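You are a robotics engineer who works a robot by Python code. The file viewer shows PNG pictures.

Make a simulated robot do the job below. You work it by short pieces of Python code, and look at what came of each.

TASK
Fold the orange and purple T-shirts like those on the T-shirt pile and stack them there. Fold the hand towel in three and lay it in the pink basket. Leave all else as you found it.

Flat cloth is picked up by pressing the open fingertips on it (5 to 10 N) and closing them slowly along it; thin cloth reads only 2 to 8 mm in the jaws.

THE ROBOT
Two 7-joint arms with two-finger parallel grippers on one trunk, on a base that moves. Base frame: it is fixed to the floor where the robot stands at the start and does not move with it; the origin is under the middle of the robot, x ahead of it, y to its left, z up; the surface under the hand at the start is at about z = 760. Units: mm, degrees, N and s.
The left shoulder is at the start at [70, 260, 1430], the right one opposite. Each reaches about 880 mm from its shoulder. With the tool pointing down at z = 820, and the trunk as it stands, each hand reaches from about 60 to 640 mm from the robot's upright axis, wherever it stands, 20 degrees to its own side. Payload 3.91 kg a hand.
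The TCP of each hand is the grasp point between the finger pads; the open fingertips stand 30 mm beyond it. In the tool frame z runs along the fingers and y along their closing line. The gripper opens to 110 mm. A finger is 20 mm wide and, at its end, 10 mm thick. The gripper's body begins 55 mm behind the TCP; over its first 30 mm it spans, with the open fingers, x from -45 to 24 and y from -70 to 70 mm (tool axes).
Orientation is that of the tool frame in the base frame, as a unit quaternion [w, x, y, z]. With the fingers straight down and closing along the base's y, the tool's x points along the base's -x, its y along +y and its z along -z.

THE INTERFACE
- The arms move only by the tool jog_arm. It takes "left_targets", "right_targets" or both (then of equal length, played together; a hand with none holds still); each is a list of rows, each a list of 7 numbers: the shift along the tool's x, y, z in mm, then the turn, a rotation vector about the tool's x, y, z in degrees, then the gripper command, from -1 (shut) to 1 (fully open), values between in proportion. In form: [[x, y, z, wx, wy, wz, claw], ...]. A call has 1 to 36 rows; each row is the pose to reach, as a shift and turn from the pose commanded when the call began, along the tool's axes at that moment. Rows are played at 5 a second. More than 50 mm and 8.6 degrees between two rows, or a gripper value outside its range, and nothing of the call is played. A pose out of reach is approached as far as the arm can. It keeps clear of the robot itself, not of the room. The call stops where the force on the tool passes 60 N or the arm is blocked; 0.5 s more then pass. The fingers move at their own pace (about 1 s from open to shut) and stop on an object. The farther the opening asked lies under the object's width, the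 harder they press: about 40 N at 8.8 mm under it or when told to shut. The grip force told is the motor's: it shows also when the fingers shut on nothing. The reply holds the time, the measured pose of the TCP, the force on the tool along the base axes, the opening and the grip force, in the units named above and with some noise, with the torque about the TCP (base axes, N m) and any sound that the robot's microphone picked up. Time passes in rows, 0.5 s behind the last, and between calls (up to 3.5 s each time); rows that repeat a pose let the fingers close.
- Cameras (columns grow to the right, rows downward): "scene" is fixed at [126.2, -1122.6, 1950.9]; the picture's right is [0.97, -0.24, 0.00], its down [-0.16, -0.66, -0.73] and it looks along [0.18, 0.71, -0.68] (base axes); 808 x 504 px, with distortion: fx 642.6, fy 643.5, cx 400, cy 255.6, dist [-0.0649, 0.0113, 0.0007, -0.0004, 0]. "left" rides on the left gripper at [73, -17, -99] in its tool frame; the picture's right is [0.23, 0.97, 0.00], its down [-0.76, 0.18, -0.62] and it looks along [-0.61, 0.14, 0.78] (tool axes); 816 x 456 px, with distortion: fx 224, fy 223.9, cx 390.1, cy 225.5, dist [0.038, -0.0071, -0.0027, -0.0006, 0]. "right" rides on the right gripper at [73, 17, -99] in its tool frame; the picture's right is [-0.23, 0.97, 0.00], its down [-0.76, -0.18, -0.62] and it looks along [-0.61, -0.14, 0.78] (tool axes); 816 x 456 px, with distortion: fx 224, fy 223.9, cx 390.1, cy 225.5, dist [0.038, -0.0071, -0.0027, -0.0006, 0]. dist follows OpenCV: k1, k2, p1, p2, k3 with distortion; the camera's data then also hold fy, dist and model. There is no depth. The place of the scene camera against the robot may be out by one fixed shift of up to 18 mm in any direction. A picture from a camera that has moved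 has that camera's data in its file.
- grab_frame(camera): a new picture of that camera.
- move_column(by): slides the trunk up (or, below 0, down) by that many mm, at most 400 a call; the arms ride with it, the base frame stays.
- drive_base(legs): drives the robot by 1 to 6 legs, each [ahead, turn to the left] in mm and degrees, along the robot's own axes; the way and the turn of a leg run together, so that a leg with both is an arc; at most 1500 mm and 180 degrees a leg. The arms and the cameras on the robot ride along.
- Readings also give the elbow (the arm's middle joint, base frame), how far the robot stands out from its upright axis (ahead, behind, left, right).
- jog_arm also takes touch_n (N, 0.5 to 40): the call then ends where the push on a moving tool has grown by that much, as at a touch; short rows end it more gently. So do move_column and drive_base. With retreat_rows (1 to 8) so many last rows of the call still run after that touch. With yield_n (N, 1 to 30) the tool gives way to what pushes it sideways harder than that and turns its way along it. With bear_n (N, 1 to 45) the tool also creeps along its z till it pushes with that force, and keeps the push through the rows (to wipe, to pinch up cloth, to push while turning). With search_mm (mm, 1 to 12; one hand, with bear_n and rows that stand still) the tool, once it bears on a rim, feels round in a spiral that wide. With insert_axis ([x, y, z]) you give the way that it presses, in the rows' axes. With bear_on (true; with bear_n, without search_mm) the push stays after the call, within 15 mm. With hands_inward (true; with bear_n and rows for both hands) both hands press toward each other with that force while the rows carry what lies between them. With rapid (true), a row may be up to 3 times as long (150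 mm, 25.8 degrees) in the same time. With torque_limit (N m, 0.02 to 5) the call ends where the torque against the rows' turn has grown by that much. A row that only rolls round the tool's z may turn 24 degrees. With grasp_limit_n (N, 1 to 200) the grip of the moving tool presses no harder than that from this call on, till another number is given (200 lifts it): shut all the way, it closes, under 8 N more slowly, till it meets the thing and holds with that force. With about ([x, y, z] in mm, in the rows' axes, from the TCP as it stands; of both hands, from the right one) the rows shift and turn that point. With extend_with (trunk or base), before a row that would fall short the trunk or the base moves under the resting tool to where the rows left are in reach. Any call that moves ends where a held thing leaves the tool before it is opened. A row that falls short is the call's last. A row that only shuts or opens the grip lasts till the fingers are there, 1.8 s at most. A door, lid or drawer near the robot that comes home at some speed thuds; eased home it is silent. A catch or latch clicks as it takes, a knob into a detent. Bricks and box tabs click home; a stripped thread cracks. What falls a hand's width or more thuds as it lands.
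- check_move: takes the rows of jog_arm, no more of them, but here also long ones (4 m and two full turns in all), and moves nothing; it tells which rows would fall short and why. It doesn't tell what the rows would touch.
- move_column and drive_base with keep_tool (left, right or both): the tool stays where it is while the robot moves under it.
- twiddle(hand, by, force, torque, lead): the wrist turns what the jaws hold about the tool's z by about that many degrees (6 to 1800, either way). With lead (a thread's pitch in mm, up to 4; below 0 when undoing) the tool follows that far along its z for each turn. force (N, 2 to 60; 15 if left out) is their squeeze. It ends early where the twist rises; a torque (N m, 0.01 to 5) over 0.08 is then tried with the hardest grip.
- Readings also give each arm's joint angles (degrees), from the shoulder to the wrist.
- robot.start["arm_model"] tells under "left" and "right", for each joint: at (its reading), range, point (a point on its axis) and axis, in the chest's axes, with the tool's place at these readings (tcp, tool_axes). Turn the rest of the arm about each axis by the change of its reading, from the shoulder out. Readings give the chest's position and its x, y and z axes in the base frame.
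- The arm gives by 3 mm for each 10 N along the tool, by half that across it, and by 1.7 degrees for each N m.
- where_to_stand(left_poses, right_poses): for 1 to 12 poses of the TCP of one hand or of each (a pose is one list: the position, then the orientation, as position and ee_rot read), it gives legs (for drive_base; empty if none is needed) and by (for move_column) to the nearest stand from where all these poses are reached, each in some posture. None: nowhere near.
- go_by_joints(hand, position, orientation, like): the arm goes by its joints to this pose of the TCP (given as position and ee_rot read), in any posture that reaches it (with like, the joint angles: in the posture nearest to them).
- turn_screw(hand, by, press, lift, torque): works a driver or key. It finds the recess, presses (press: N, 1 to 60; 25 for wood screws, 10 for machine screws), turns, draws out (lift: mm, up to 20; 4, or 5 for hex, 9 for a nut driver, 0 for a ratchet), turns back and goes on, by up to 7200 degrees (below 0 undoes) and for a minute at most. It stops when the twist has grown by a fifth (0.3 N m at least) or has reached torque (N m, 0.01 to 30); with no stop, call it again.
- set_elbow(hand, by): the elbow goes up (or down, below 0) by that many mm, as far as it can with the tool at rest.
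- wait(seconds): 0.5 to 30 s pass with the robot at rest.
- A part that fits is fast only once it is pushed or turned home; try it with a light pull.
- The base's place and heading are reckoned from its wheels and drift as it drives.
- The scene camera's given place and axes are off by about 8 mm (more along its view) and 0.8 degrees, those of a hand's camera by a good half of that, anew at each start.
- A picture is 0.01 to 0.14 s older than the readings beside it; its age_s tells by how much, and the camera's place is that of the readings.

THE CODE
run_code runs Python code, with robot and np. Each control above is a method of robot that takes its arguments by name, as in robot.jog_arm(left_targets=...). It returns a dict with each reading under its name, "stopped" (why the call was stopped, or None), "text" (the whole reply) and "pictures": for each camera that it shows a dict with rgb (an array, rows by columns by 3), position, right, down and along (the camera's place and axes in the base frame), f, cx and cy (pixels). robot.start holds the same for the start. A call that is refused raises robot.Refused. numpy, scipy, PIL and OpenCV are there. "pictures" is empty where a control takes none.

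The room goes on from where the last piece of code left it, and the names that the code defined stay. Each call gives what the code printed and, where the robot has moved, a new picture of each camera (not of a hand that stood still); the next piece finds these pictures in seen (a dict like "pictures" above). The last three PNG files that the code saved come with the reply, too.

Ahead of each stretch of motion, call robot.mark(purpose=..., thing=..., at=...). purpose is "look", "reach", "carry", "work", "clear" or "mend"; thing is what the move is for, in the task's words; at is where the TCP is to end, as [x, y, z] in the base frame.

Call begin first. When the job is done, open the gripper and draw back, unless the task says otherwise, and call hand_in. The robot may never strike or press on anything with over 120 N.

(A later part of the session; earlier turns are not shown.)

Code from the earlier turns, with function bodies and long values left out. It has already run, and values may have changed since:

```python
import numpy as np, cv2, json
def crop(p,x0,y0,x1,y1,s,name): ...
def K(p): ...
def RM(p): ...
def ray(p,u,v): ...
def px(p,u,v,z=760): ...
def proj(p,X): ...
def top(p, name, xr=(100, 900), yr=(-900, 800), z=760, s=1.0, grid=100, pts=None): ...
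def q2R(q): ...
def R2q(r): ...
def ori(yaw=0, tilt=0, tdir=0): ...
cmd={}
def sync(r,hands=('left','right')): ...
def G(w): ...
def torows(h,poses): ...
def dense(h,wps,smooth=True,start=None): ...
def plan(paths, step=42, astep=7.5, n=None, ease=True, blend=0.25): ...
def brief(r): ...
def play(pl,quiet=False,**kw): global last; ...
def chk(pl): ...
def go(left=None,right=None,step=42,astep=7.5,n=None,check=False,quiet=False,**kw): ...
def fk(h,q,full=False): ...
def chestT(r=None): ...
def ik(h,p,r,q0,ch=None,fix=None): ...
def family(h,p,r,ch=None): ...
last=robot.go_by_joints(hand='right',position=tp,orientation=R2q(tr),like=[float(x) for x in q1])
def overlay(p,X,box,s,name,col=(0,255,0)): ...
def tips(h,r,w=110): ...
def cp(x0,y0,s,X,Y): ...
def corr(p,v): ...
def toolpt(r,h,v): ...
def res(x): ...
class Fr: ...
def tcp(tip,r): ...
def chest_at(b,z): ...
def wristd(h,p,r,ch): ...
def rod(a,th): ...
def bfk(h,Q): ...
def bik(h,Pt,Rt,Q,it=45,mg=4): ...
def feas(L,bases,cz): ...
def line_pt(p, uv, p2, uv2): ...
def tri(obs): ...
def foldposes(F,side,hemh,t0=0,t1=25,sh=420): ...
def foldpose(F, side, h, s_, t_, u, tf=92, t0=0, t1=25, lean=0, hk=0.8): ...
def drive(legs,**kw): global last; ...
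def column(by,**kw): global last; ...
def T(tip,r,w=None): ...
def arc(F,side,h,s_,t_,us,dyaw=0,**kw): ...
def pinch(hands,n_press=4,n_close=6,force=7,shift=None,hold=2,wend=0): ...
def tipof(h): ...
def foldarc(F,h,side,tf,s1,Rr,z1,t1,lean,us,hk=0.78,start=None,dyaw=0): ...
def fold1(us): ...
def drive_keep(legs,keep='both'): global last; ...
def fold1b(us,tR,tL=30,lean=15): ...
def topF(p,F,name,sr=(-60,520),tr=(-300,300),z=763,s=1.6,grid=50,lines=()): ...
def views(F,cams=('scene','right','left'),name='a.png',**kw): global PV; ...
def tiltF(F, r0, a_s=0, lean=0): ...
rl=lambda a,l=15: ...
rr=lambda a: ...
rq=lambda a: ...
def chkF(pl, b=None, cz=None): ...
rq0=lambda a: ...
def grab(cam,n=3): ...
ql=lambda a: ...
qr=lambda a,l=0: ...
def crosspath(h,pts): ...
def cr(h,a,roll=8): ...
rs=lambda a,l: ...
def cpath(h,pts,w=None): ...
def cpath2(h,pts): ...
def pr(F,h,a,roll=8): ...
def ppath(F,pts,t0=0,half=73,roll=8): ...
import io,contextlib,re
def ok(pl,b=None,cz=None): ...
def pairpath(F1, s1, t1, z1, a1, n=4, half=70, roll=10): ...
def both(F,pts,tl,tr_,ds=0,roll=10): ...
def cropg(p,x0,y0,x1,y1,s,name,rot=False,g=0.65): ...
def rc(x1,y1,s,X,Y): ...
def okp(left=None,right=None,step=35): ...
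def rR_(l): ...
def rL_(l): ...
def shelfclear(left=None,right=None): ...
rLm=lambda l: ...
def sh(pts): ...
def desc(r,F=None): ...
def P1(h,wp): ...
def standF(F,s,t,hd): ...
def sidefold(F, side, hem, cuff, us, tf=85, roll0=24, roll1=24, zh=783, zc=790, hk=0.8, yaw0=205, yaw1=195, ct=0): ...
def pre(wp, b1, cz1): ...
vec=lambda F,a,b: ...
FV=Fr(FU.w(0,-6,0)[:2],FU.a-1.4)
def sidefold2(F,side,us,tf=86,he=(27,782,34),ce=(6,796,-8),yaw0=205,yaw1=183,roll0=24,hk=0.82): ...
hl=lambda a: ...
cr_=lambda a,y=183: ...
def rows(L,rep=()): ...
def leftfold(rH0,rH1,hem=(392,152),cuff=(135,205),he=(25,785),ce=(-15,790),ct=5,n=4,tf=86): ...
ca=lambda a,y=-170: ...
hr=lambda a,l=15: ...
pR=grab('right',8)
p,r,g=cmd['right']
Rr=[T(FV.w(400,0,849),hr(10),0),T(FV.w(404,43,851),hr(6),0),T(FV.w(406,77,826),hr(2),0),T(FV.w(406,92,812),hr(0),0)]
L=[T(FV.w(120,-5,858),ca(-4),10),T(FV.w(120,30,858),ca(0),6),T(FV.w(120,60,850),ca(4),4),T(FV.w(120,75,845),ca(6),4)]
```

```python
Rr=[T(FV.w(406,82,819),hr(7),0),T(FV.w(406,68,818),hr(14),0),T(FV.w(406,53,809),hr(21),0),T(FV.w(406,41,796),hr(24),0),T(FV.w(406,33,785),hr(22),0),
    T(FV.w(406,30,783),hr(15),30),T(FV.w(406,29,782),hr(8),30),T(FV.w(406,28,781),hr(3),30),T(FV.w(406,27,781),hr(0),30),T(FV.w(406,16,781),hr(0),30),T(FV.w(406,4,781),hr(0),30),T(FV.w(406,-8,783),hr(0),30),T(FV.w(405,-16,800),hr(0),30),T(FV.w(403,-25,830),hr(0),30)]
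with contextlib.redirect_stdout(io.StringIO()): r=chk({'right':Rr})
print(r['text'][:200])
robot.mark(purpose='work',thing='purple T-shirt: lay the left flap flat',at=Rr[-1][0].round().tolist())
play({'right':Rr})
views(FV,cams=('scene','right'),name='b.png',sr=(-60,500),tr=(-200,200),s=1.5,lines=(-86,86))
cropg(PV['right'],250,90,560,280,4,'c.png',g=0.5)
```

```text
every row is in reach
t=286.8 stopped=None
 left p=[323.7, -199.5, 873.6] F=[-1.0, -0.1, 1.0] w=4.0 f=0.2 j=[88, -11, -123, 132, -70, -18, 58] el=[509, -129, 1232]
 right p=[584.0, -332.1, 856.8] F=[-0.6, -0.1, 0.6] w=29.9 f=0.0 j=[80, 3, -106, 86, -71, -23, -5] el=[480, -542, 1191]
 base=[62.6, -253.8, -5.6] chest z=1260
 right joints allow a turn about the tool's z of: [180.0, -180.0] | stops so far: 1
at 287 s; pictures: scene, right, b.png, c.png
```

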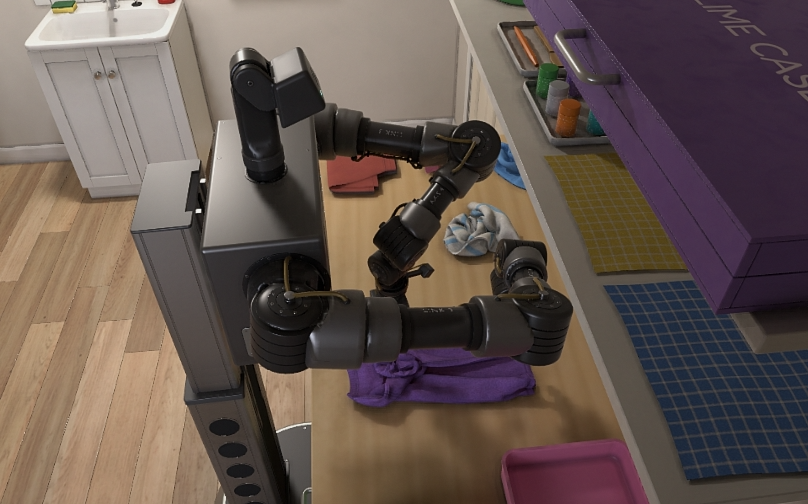

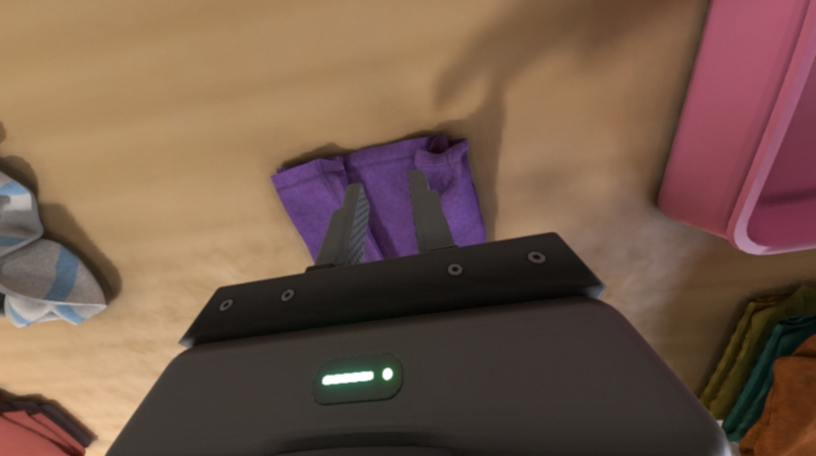

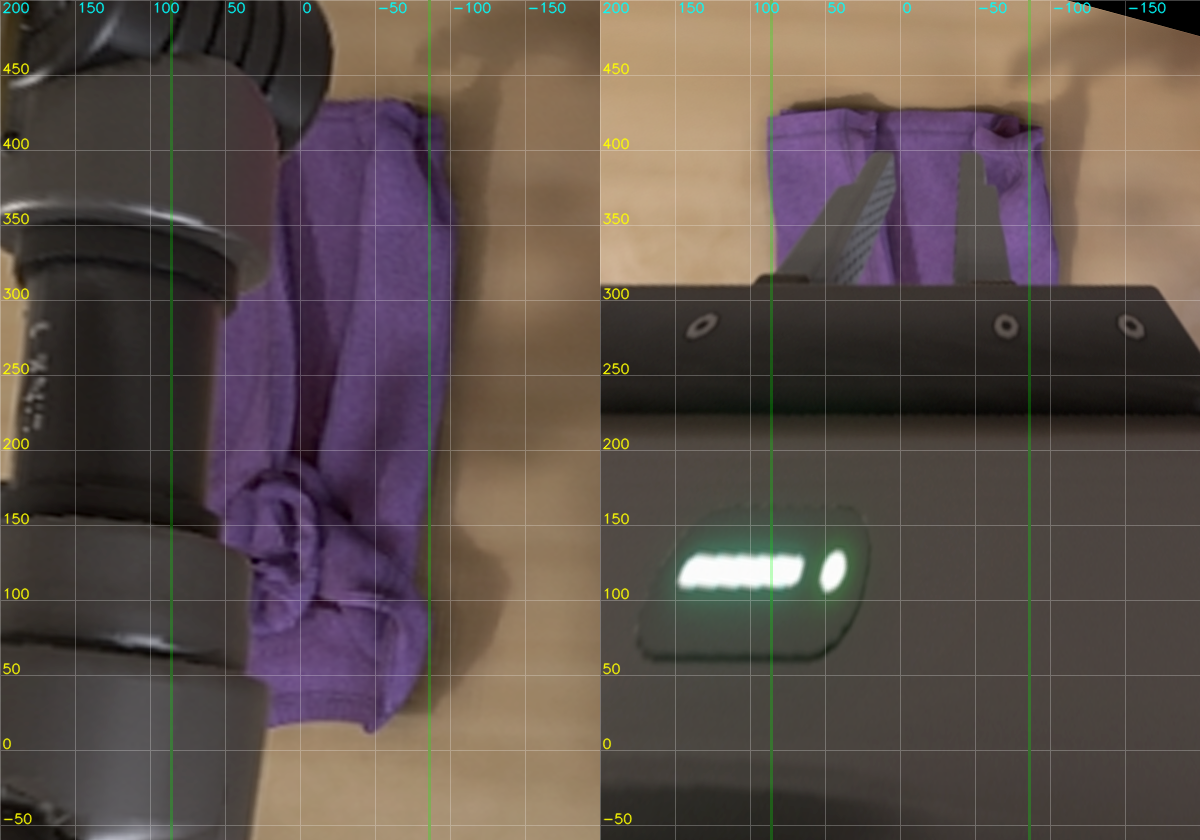

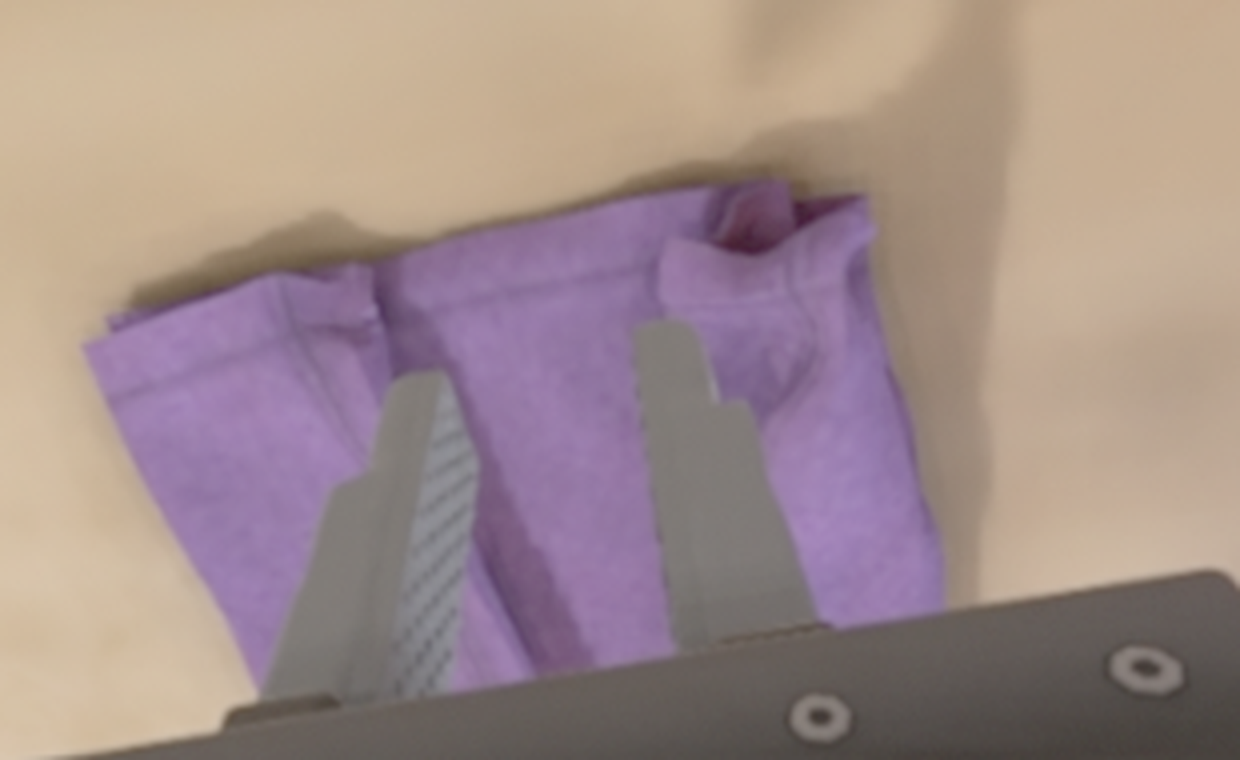

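```python
def sm(h,roll,lean=0,F=None):
    F=F or FV; sd=1 if h=='left' else -1
    return tiltF(F,ori(F.a-90*sd),-sd*roll,lean)
L=[T(FV.w(112,90,850),tiltF(FV,ori(FV.a-150),0,0),10),T(FV.w(92,112,845),tiltF(FV,ori(FV.a-115),-8,-4),16),T(FV.w(70,114,805),sm('left',15,-6),16)]
Rr=[T(FV.w(320,-85,865),tiltF(FV,ori(FV.a+155),4,8),24),T(FV.w(170,-122,860),tiltF(FV,ori(FV.a+115),10,0),16),T(FV.w(76,-122,805),sm('right',15,-6),16)]
L2=[T(FV.w(68,92,797),sm('left',15,-6),16),T(FV.w(66,72,786),sm('left',15,-6),16),T(FV.w(66,60,776),sm('left',15,-6),16)]
R2=[T(FV.w(74,-100,797),sm('right',15,-6),16),T(FV.w(72,-80,786),sm('right',15,-6),16),T(FV.w(72,-68,776),sm('right',15,-6),16)]
print(okp(L,Rr),shelfclear(L,Rr)); print(okp(L+L2,Rr+R2))
```

```text
ok {'left': 85, 'right': 124}
ok
at 287 s; pictures: scene
```

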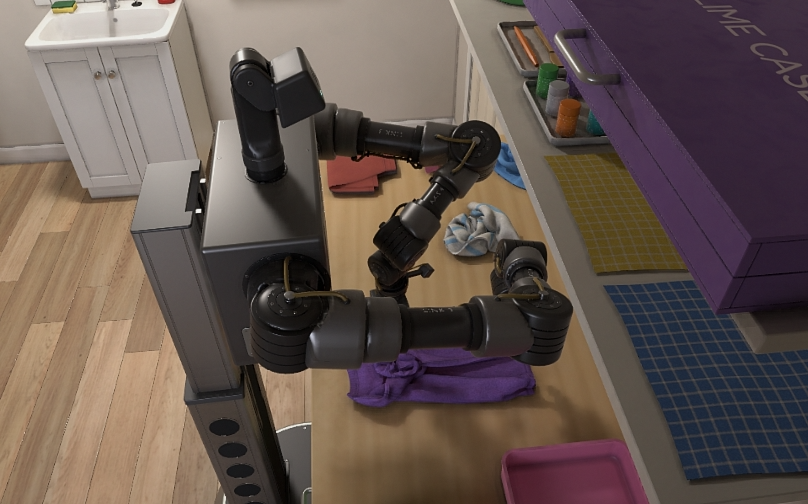

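```python
robot.mark(purpose='reach',thing='purple T-shirt shoulders',at=Rr[-1][0].round().tolist())
go(L,Rr,step=42,astep=8.2)
pL=grab('left'); pR=grab('right')
cropg(pL,150,0,700,280,2,'a.png',g=0.5); cropg(pR,100,0,650,280,2,'b.png',g=0.5)
```

```text
t=290.0 stopped=None
 left p=[280.6, -144.9, 833.1] F=[0.1, 0.2, -0.3] w=16.2 f=0.1 j=[73, 19, -126, 140, -53, -42, 105] el=[509, 65, 1140]
 right p=[257.0, -396.6, 835.4] F=[0.5, -0.8, -0.7] w=16.0 f=0.0 j=[68, 21, -118, 141, -63, -43, 112] el=[426, -656, 1106]
 base=[62.6, -253.8, -5.6] chest z=1259
 left joints allow a turn about the tool's z of: [280.0, -70.0] | right joints allow a turn about the tool's z of: [60.0, -280.0] | stops so far: 1
at 290 s; pictures: scene, right, left, a.png, b.png
```

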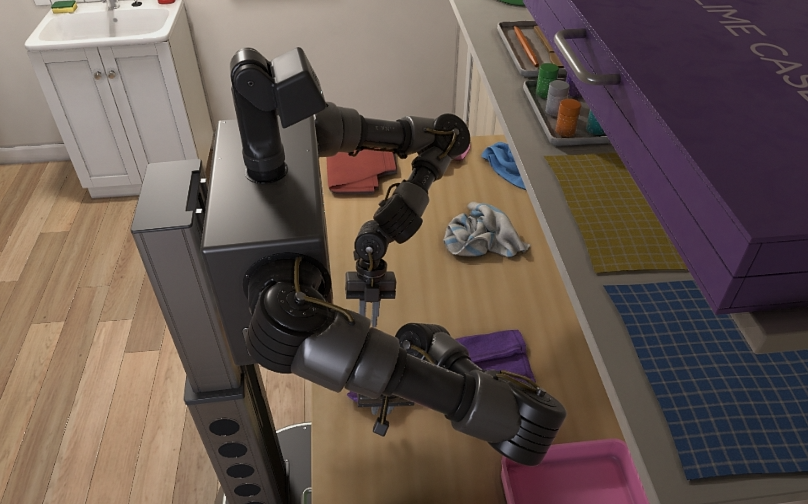

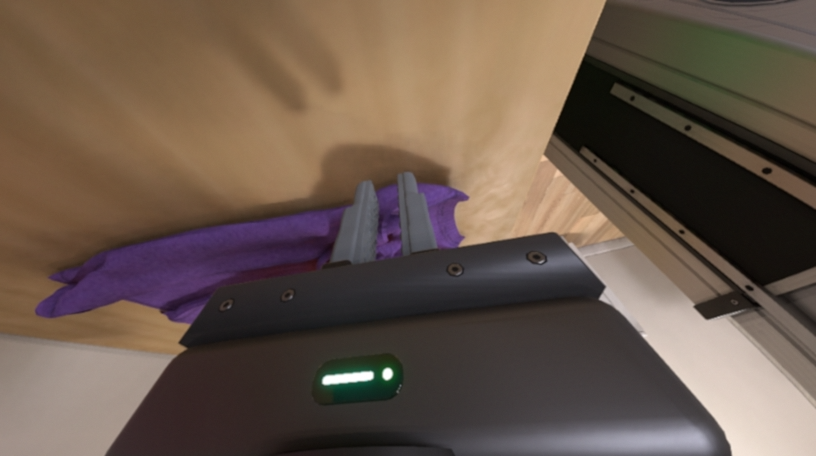

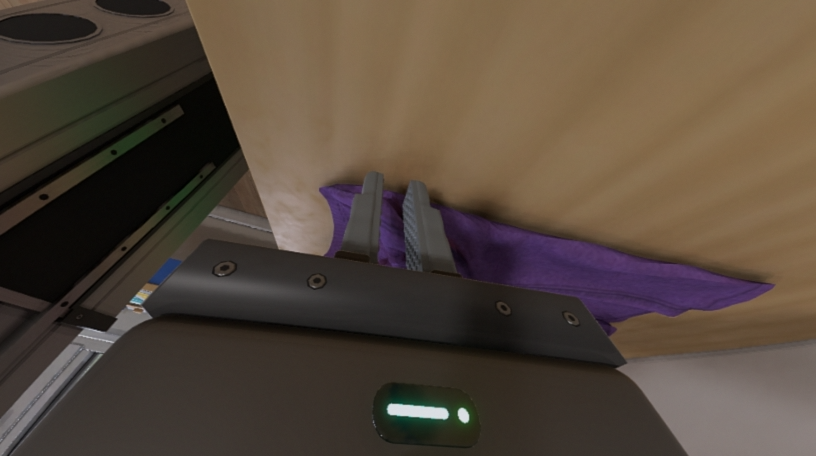

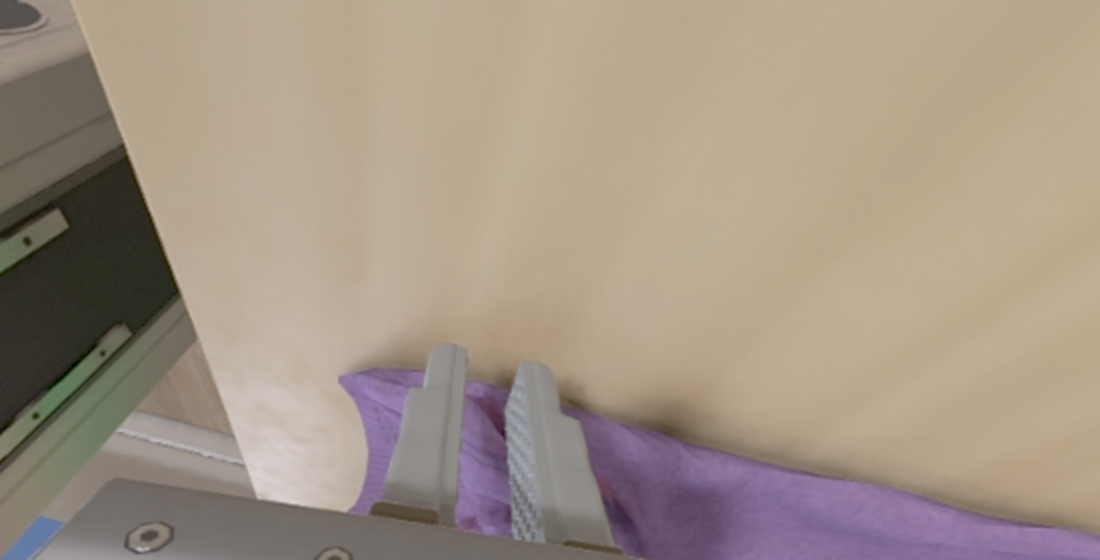

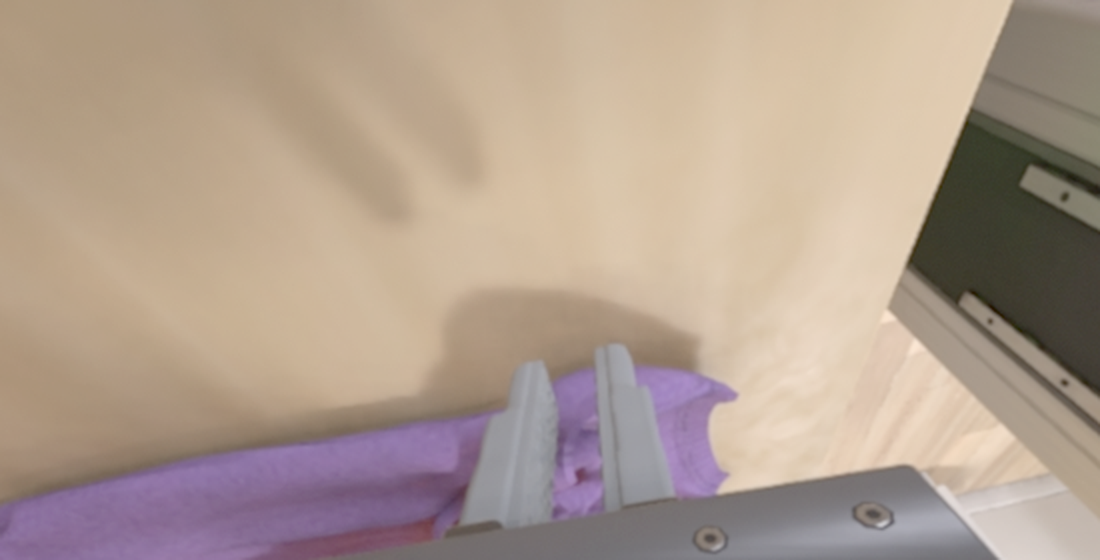

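```python
L2=[T(FV.w(68,92,802),sm('left',15,-6),16),T(FV.w(66,74,792),sm('left',15,-6),16),T(FV.w(66,64,775),sm('left',15,-6),16)]
R2=[T(FV.w(74,-100,802),sm('right',15,-6),16),T(FV.w(73,-82,792),sm('right',15,-6),16),T(FV.w(72,-72,775),sm('right',15,-6),16)]
robot.mark(purpose='work',thing='purple T-shirt: smooth the shoulders',at=R2[-1][0].round().tolist())
go(L2,R2,step=15,quiet=True)
play({h:[cmd[h]]*4 for h in ('left','right')},bear_n=6)
print(tipof('left')[2],tipof('right')[2])
L3=[T(FV.w(70,66,800),sm('left',15,-5),16),T(FV.w(100,66,812),sm('left',17,-3),16),T(FV.w(122,52,792),sm('left',20,0),16)]
R3=[T(FV.w(74,-76,800),sm('right',15,-5),16),T(FV.w(130,-110,850),sm('right',15,0),22),T(FV.w(250,-130,860),sm('right',14,3),28)]
print(okp(L3,R3))
go(L3,R3,step=40)
pS=grab('scene',6); cropg(pS,335,300,545,420,7,'a.png',g=0.55)
```

```text
t=293.1 stopped=None
 left p=[271.6, -194.7, 796.4] F=[0.0, 0.4, 0.8] w=16.2 f=0.4 j=[68, 11, -125, 131, -52, -42, 105] el=[499, 14, 1104]
 right p=[260.7, -343.3, 798.3] F=[-0.2, -0.6, 0.3] w=16.0 f=0.1 j=[62, 14, -117, 131, -62, -43, 109] el=[425, -611, 1076]
 base=[62.6, -253.8, -5.6] chest z=1259
 left joints allow a turn about the tool's z of: [270.0, -60.0] | right joints allow a turn about the tool's z of: [60.0, -280.0] | stops so far: 1
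767.5809684936148 769.4809684936149
ok
t=294.9 stopped=None
 left p=[323.3, -211.7, 822.2] F=[0.5, 0.1, -0.4] w=16.2 f=0.1 j=[71, 17, -120, 131, -50, -42, 96] el=[507, 48, 1124]
 right p=[422.7, -425.6, 888.3] F=[0.3, 0.6, 0.2] w=28.1 f=0.1 j=[82, 31, -108, 128, -62, -23, 93] el=[423, -718, 1205]
 base=[62.6, -253.8, -5.6] chest z=1259
 left joints allow a turn about the tool's z of: [260.0, -70.0] | right joints allow a turn about the tool's z of: [70.0, -260.0] | stops so far: 1
at 295 s; pictures: scene, right, left, a.png
```

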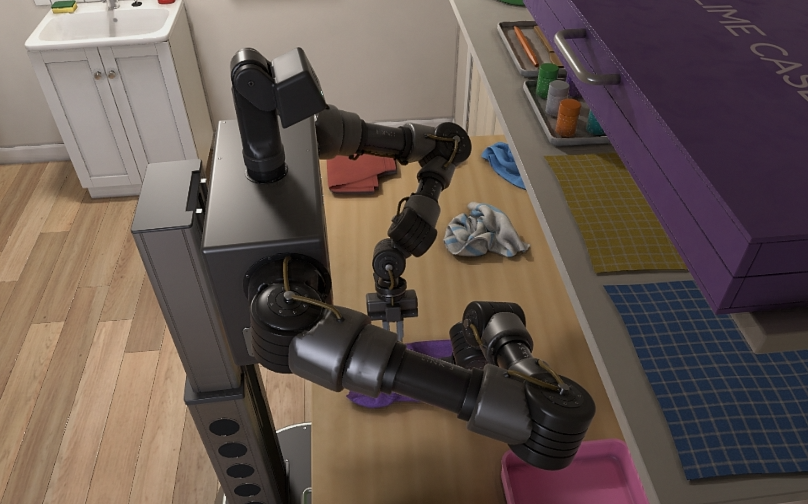

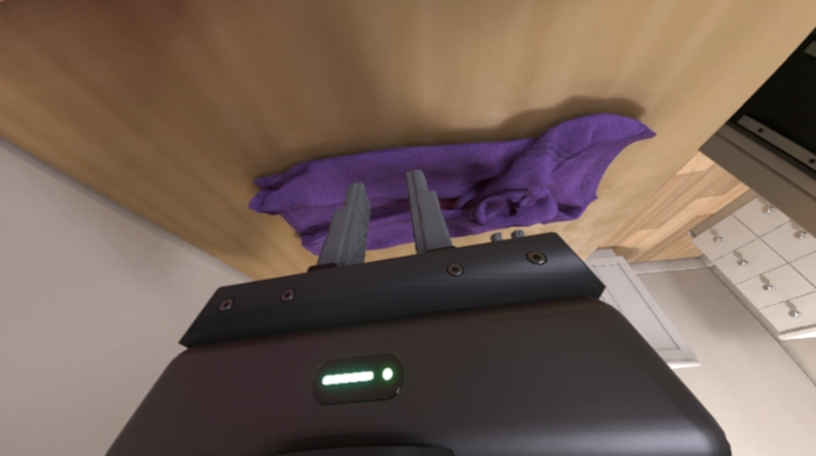

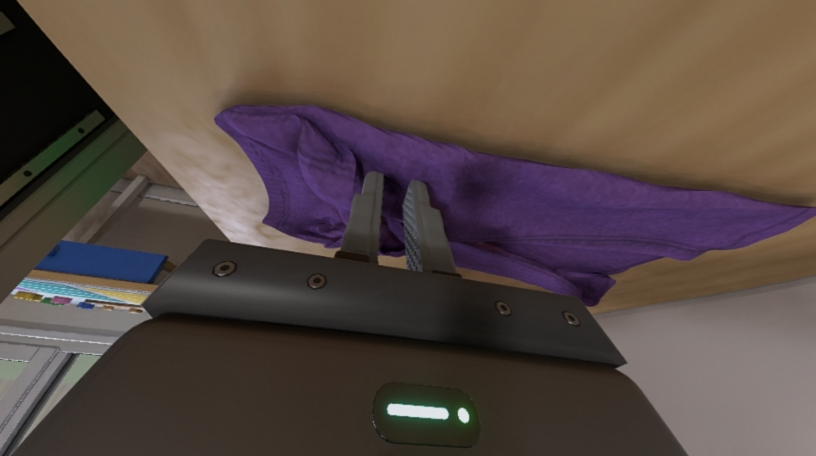

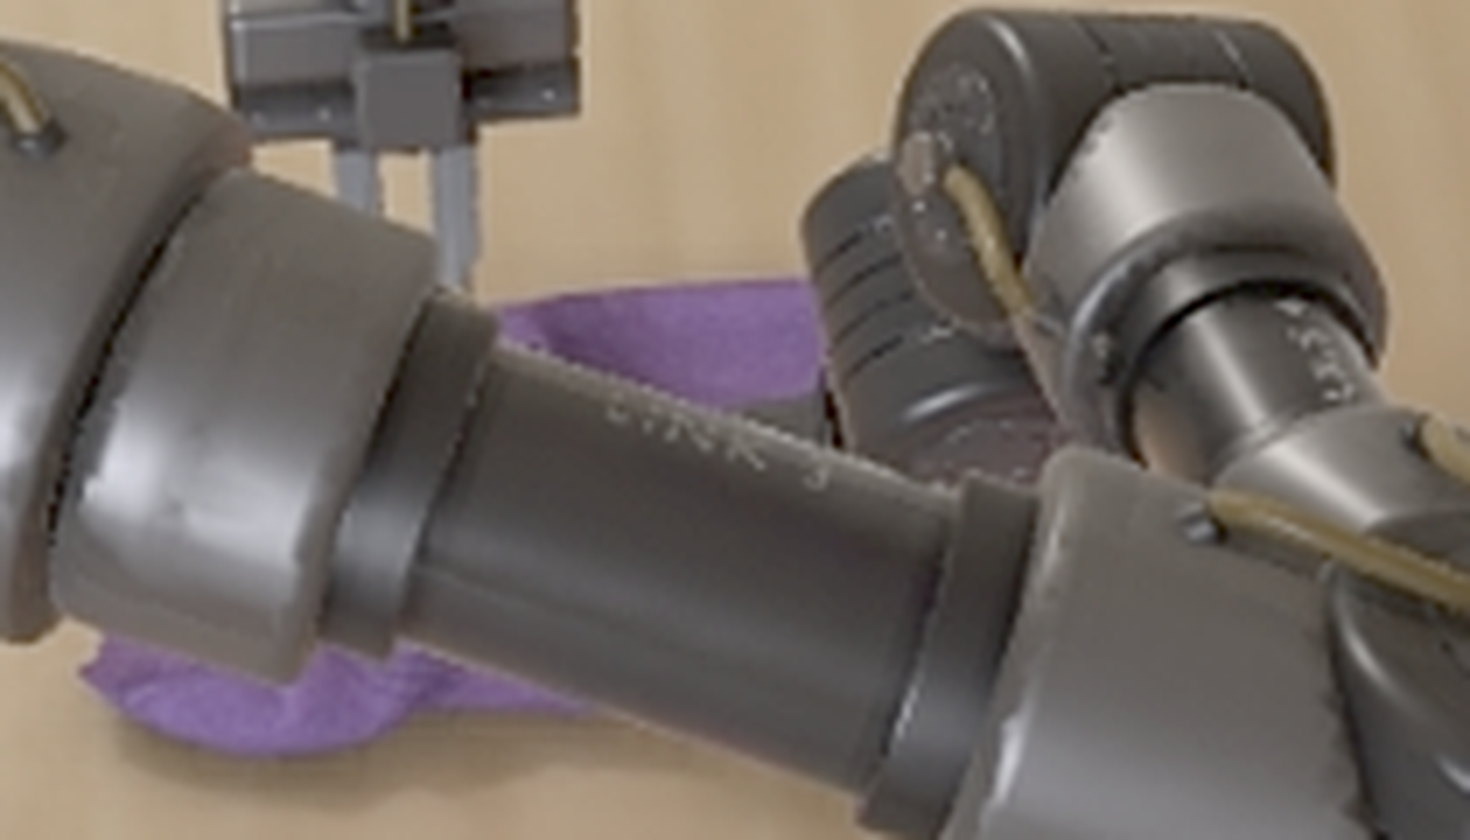

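```python
L=[T(FV.w(123,30,787),sm('left',20,0),16),T(FV.w(125,0,785),sm('left',22,0),16),T(FV.w(127,-30,785),sm('left',24,0),16),T(FV.w(128,-48,790),sm('left',24,0),16)]
Rr=[T(FV.w(290,-135,855),sm('right',13,4),28),T(FV.w(340,-138,845),sm('right',12,5),28),T(FV.w(385,-136,822),sm('right',12,6),28),T(FV.w(402,-128,792),sm('right',12,6),28)]
Lb=[T(FV.w(135,-44,825),sm('left',22,0),20),T(FV.w(220,20,860),sm('left',16,3),30),T(FV.w(340,65,855),sm('left',12,5),34),T(FV.w(405,68,820),sm('left',10,6),34)]
Rb=[T(FV.w(403,-108,788),sm('right',12,6),28),T(FV.w(403,-80,784),sm('right',12,6),28),T(FV.w(403,-52,784),sm('right',12,6),28),T(FV.w(408,-66,822),sm('right',10,6),34)]
print(okp(L+Lb,Rr+Rb),shelfclear(L+Lb,Rr+Rb))
```

```text
ok {'left': 88, 'right': 113}
at 295 s; pictures: scene
```

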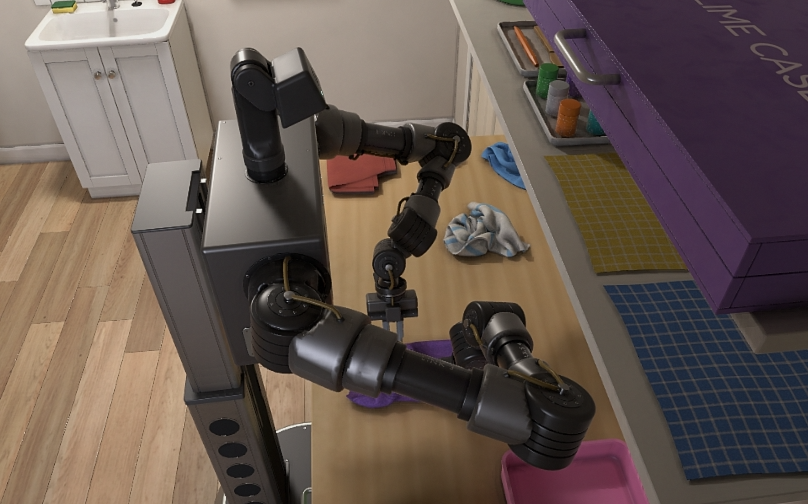

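```python
Rr=[(p,r,G(w)) for (p,r,g),w in zip(Rr,(20,12,10,10))]
Rb=[(p,r,G(w)) for (p,r,g),w in zip(Rb,(10,10,10,34))]
robot.mark(purpose='work',thing='purple T-shirt: smooth sleeve and hem corner',at=Rb[-1][0].round().tolist())
go(L+Lb,Rr+Rb,step=32)
views(FV,cams=('scene','left','right'),name='b.png',sr=(-60,500),tr=(-200,200),s=1.5,lines=(-86,86))
cropg(PV['left'],0,40,560,290,2,'a.png',g=0.5); cropg(PV['right'],250,40,816,290,2,'c.png',g=0.5)
```

```text
t=299.1 stopped=None
 left p=[601.9, -234.0, 848.2] F=[-0.8, -0.1, -0.3] w=34.0 f=0.0 j=[86, 12, -116, 88, -52, -6, 72] el=[533, 19, 1218]
 right p=[587.6, -378.8, 849.8] F=[-0.3, 0.2, -0.1] w=33.6 f=0.1 j=[80, 15, -105, 88, -60, -11, 72] el=[464, -620, 1188]
 base=[62.6, -253.8, -5.6] chest z=1260
 left joints allow a turn about the tool's z of: [260.0, -110.0] | right joints allow a turn about the tool's z of: [110.0, -260.0] | stops so far: 1
at 299 s; pictures: scene, right, left, b.png, a.png, c.png
```

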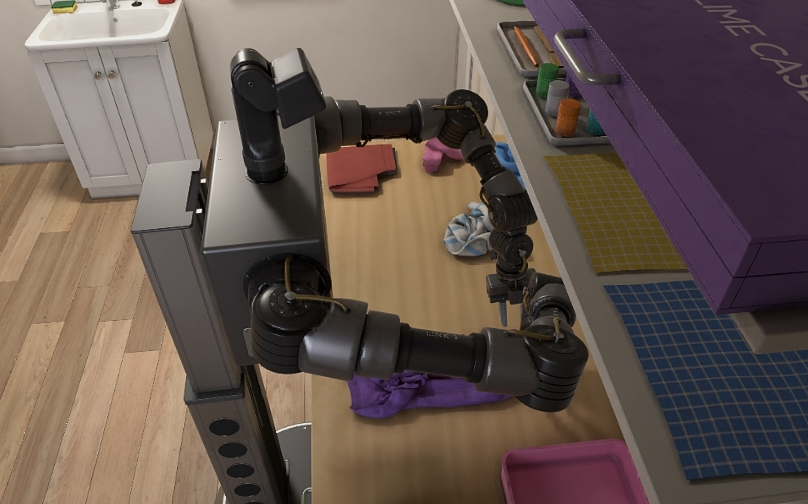

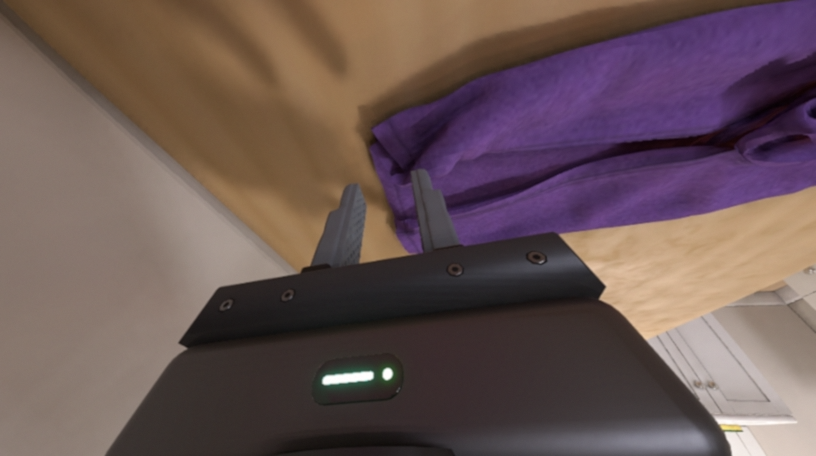

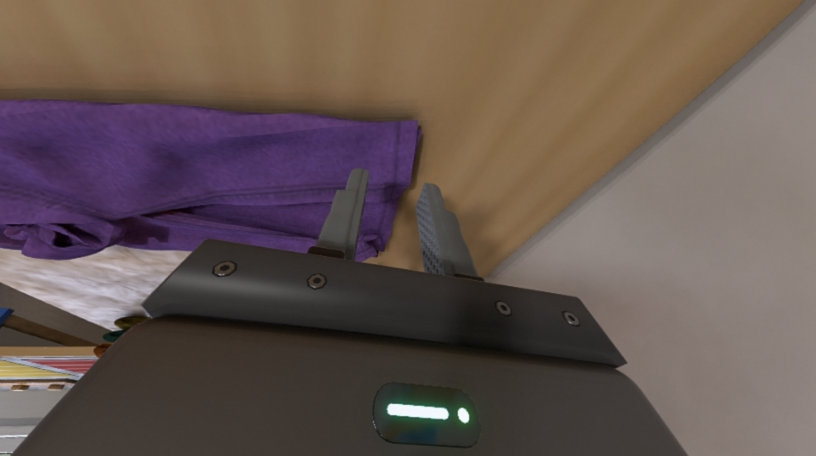

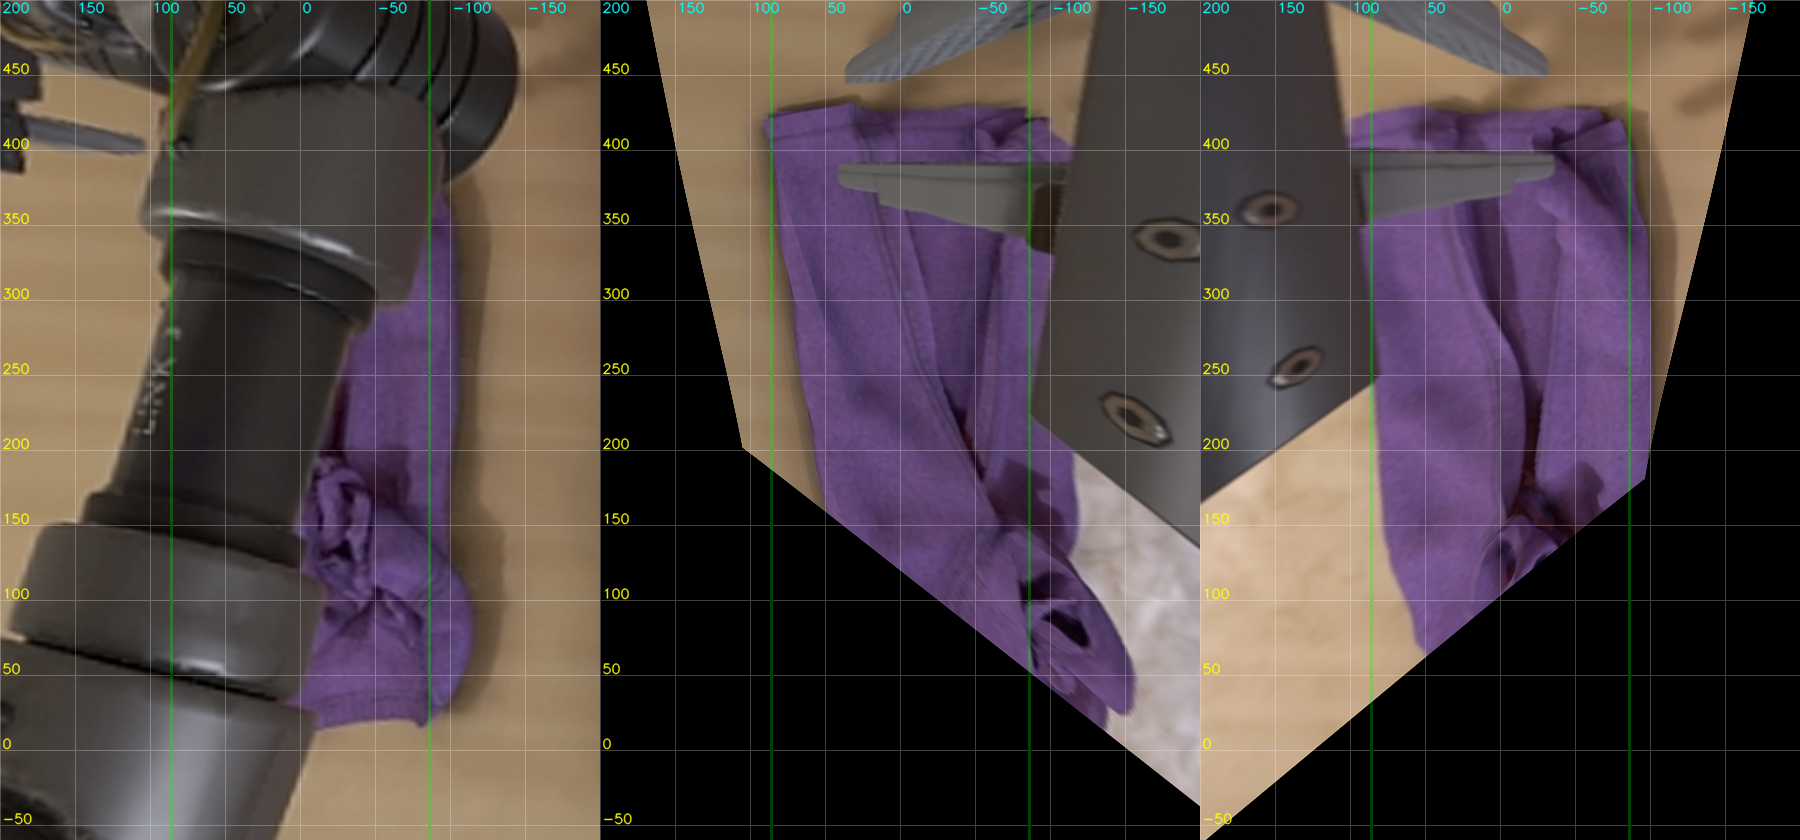

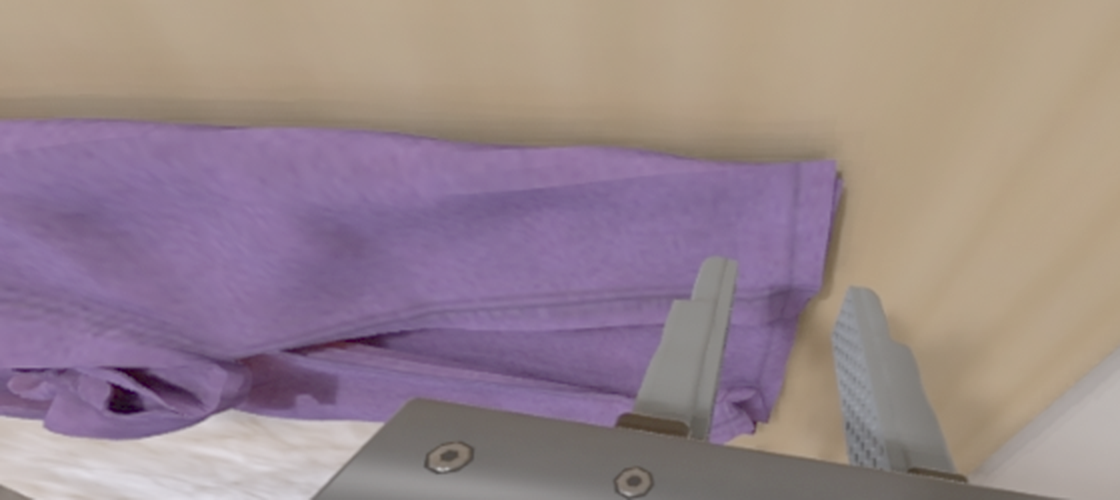

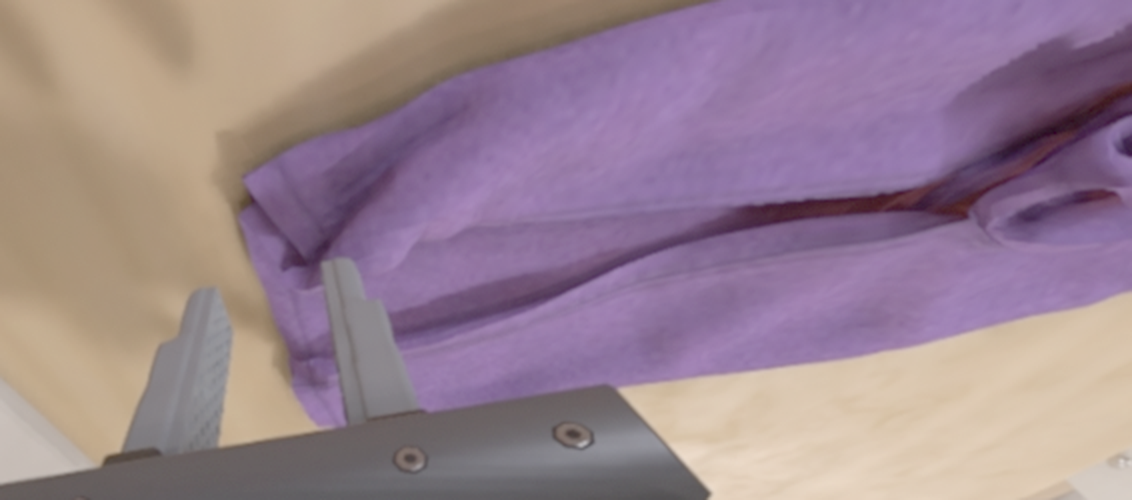

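```python
FX=Fr(FV.w(0,-39,0)[:2],FV.a+5.4)
b0=last['robot x, y, heading']; print(FX.l(np.r_[b0[:2],0]),b0[2]-FX.a,FX.a)
print(FX.l(FV.w(423,66,0)),FX.l(FV.w(420,-64,0)))
def back(b,d): a=np.radians(b[2]); return (b[0]-d*np.cos(a),b[1]-d*np.sin(a),b[2])
P=ppath(FX,[(385,790,6),(340,845,4),(290,895,4),(262,912,6)],0,65,10)
print('first',okp(**P),shelfclear(**P))
for d in (80,110,140,170):
    for cz in (1260,1330):
        P=ppath(FX,[(262-d*0.7,912,6),(150,890,14),(120,860,22),(85,822,30),(68,805,35),(45,808,35),(20,825,32)],0,65,10)
        print(d,cz,ok(P,back(b0,d),cz))
```

```text
[-128.09796435   36.39392241] -3.5999999999999996 -2.0
[431.00408393  64.72618975] [415.7833173  -64.41454071]
first ok {'left': 37, 'right': 69}
80 1260 L:4,5,6,7 R:4,5,6,7
80 1330 L:4,5,6,7 R:4,5,6,7
110 1260 L:4,5,6,7 R:4,5,6,7
110 1330 L:5,6,7 R:5,6,7
140 1260 L:5,6,7 R:5,6,7
140 1330 L:5,6,7
170 1260 L:5,6,7 R:5,6,7
170 1330 L:6,7
at 299 s; pictures: scene
```

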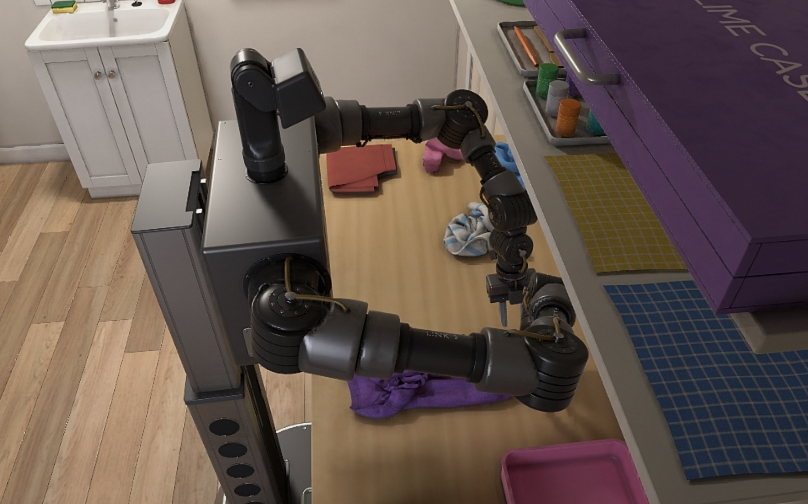

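```python
def arcback(b,d,turn):
    a=np.radians(b[2]+turn/2); return (b[0]-d*np.cos(a),b[1]-d*np.sin(a),b[2]+turn)
for d,turn in ((90,0),(120,0),(120,6),(150,6)):
    bb=arcback(b0,d,turn)
    for cz in (1260,1330):
        o=[]
        for l in (10,18,25):
            P=ppath(FX,[(262-d*0.7,912,6),(150,890,l*.4),(120,860,l*.6),(85,822,l*.8),(68,805,l),(45,808,l),(30,825,l*.8)],0,66,10)
            o.append('%d:%s'%(l,ok(P,bb,cz)))
        P=ppath(FX,[(120,860,0),(215,820,-4),(215,765,-4)],0,66,10)
        print(d,turn,np.round(FX.l(np.r_[bb[:2],0])),cz,o,'pick',ok(P,bb,cz))
```

```text
90 0 [-218.   42.] 1260 ['10:ok', '18:ok', '25:L:5,6,7 R:5,6,7'] pick ok
90 0 [-218.   42.] 1330 ['10:ok', '18:ok', '25:L:6,7 R:6,7'] pick ok
120 0 [-248.   44.] 1260 ['10:ok', '18:ok', '25:L:6,7 R:6,7'] pick ok
120 0 [-248.   44.] 1330 ['10:ok', '18:ok', '25:ok'] pick ok
120 6 [-248.   38.] 1260 ['10:ok', '18:ok', '25:L:5,6 R:5,6,7'] pick ok
120 6 [-248.   38.] 1330 ['10:ok', '18:ok', '25:R:6'] pick ok
150 6 [-278.   38.] 1260 ['10:ok', '18:ok', '25:R:6'] pick ok
150 6 [-278.   38.] 1330 ['10:ok', '18:ok', '25:ok'] pick ok
at 299 s; pictures: scene
```

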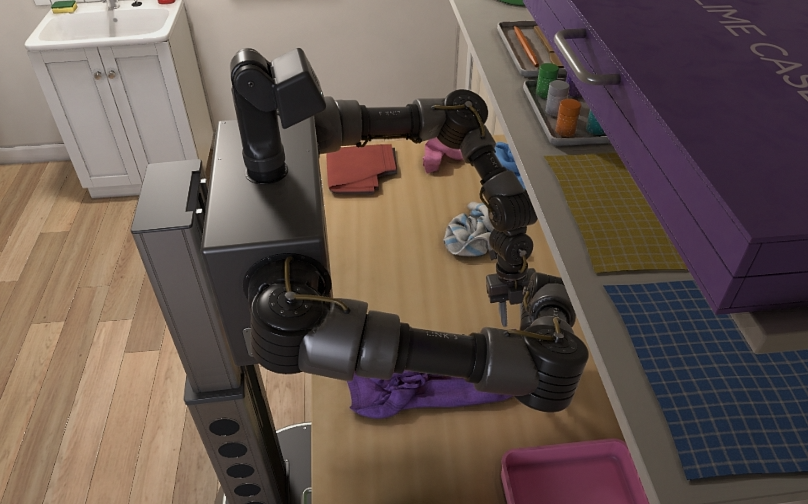

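```python
L=[T(FV.w(410,67,790),sm('left',10,4),40),T(FV.w(410,66,770),sm('left',10,4),40)]
Rr=[T(FV.w(409,-64,792),sm('right',10,4),40),T(FV.w(408,-63,771),sm('right',10,4),40)]
print(okp(L,Rr))
robot.mark(purpose='reach',thing='purple T-shirt hem corners',at=Rr[-1][0].round().tolist())
go(L,Rr,step=24,quiet=True)
pinch(['left','right'],n_press=3,n_close=6,force=8,shift={'left':vec(FV,-15,0),'right':vec(FV,-15,0)})
print(FX.l(tipof('left')),FX.l(tipof('right')),tipof('left')[2],tipof('right')[2])
```

```text
ok
t=303.1 stopped=None
 left p=[596.0, -239.1, 794.0] F=[2.3, 0.9, 8.7] w=3.4 f=37.4 j=[79, 10, -117, 80, -49, -6, 68] el=[522, 2, 1176]
 right p=[574.7, -373.7, 797.0] F=[2.1, -0.4, 7.5] w=8.2 f=4.6 j=[75, 13, -108, 82, -55, -12, 68] el=[456, -613, 1151]
 base=[62.7, -253.8, -5.6] chest z=1259
 left joints allow a turn about the tool's z of: [250.0, -120.0] | right joints allow a turn about the tool's z of: [120.0, -260.0] | stops so far: 1
[406.0255832   64.32008552] [390.41653507 -60.56862782] 764.527735675336 767.527735675336
at 303 s; pictures: scene, right, left
```

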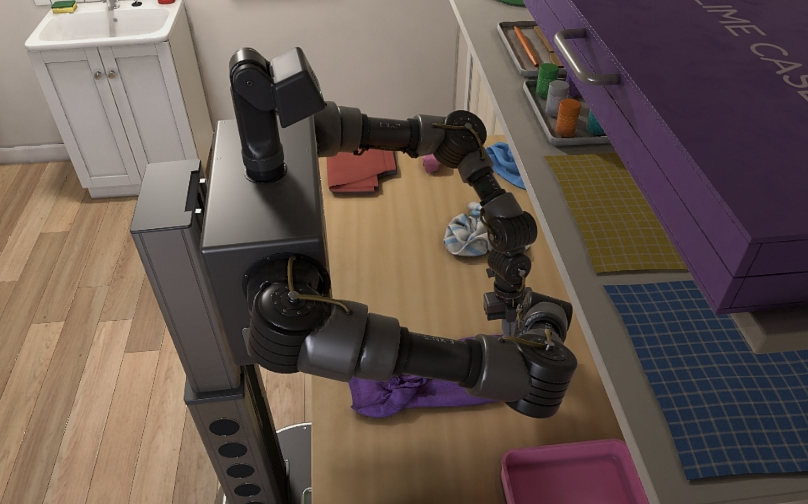

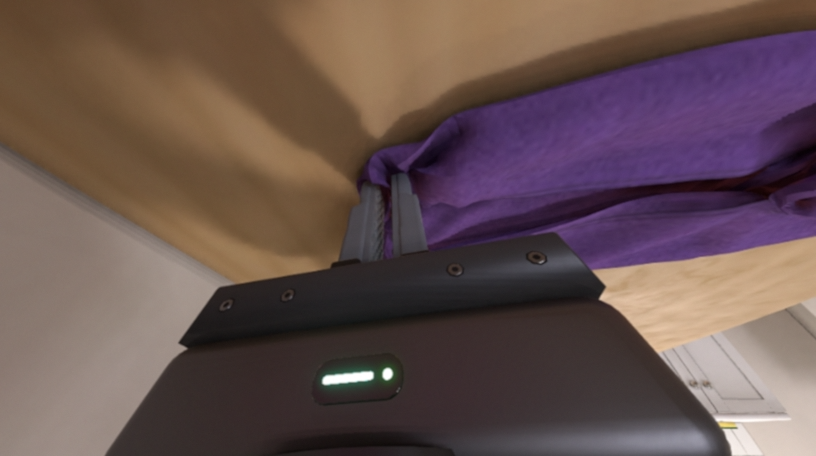

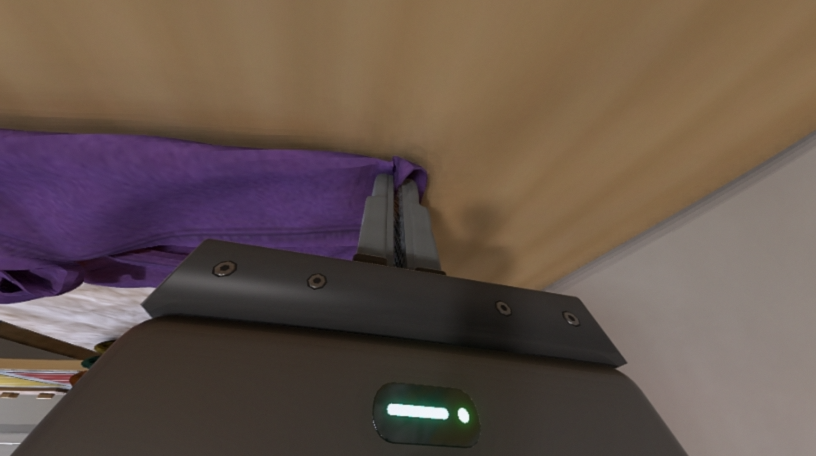

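```python
def xp(pts,F=None,half=63,t0=1,roll=10):
    F=F or FX
    return ([T(F.w(q[0]+(q[4] if len(q)>4 else 0),t0+half,q[1]),pr(F,'left',q[2],roll),q[3] if len(q)>3 else None) for q in pts],
            [T(F.w(q[0]-(q[4] if len(q)>4 else 0),t0-half,q[1]),pr(F,'right',q[2],roll),q[3] if len(q)>3 else None) for q in pts])
L,Rr=xp([(388,790,4,None,7),(345,842,5,None,4),(305,882,8,None,1),(275,905,10,None,0)],t0=-1)
print(okp(L,Rr),shelfclear(L,Rr))
robot.mark(purpose='work',thing='purple T-shirt: fold in half',at=FX.w(68,0,835).round().tolist())
go(L,Rr,step=28)
```

```text
ok {'left': 45, 'right': 71}
t=305.4 stopped=None
 left p=[460.0, -234.0, 932.6] F=[0.0, -0.3, 0.0] w=3.4 f=37.9 j=[93, 10, -110, 126, -67, -23, 115] el=[533, 2, 1265]
 right p=[455.3, -373.2, 930.4] F=[-0.8, 0.6, 1.4] w=4.1 f=32.2 j=[88, 18, -105, 126, -71, -22, 102] el=[467, -640, 1240]
 base=[62.6, -253.8, -5.6] chest z=1259
 left joints allow a turn about the tool's z of: [290.0, -50.0] | right joints allow a turn about the tool's z of: [70.0, -270.0] | stops so far: 1
at 305 s; pictures: scene, right, left
```

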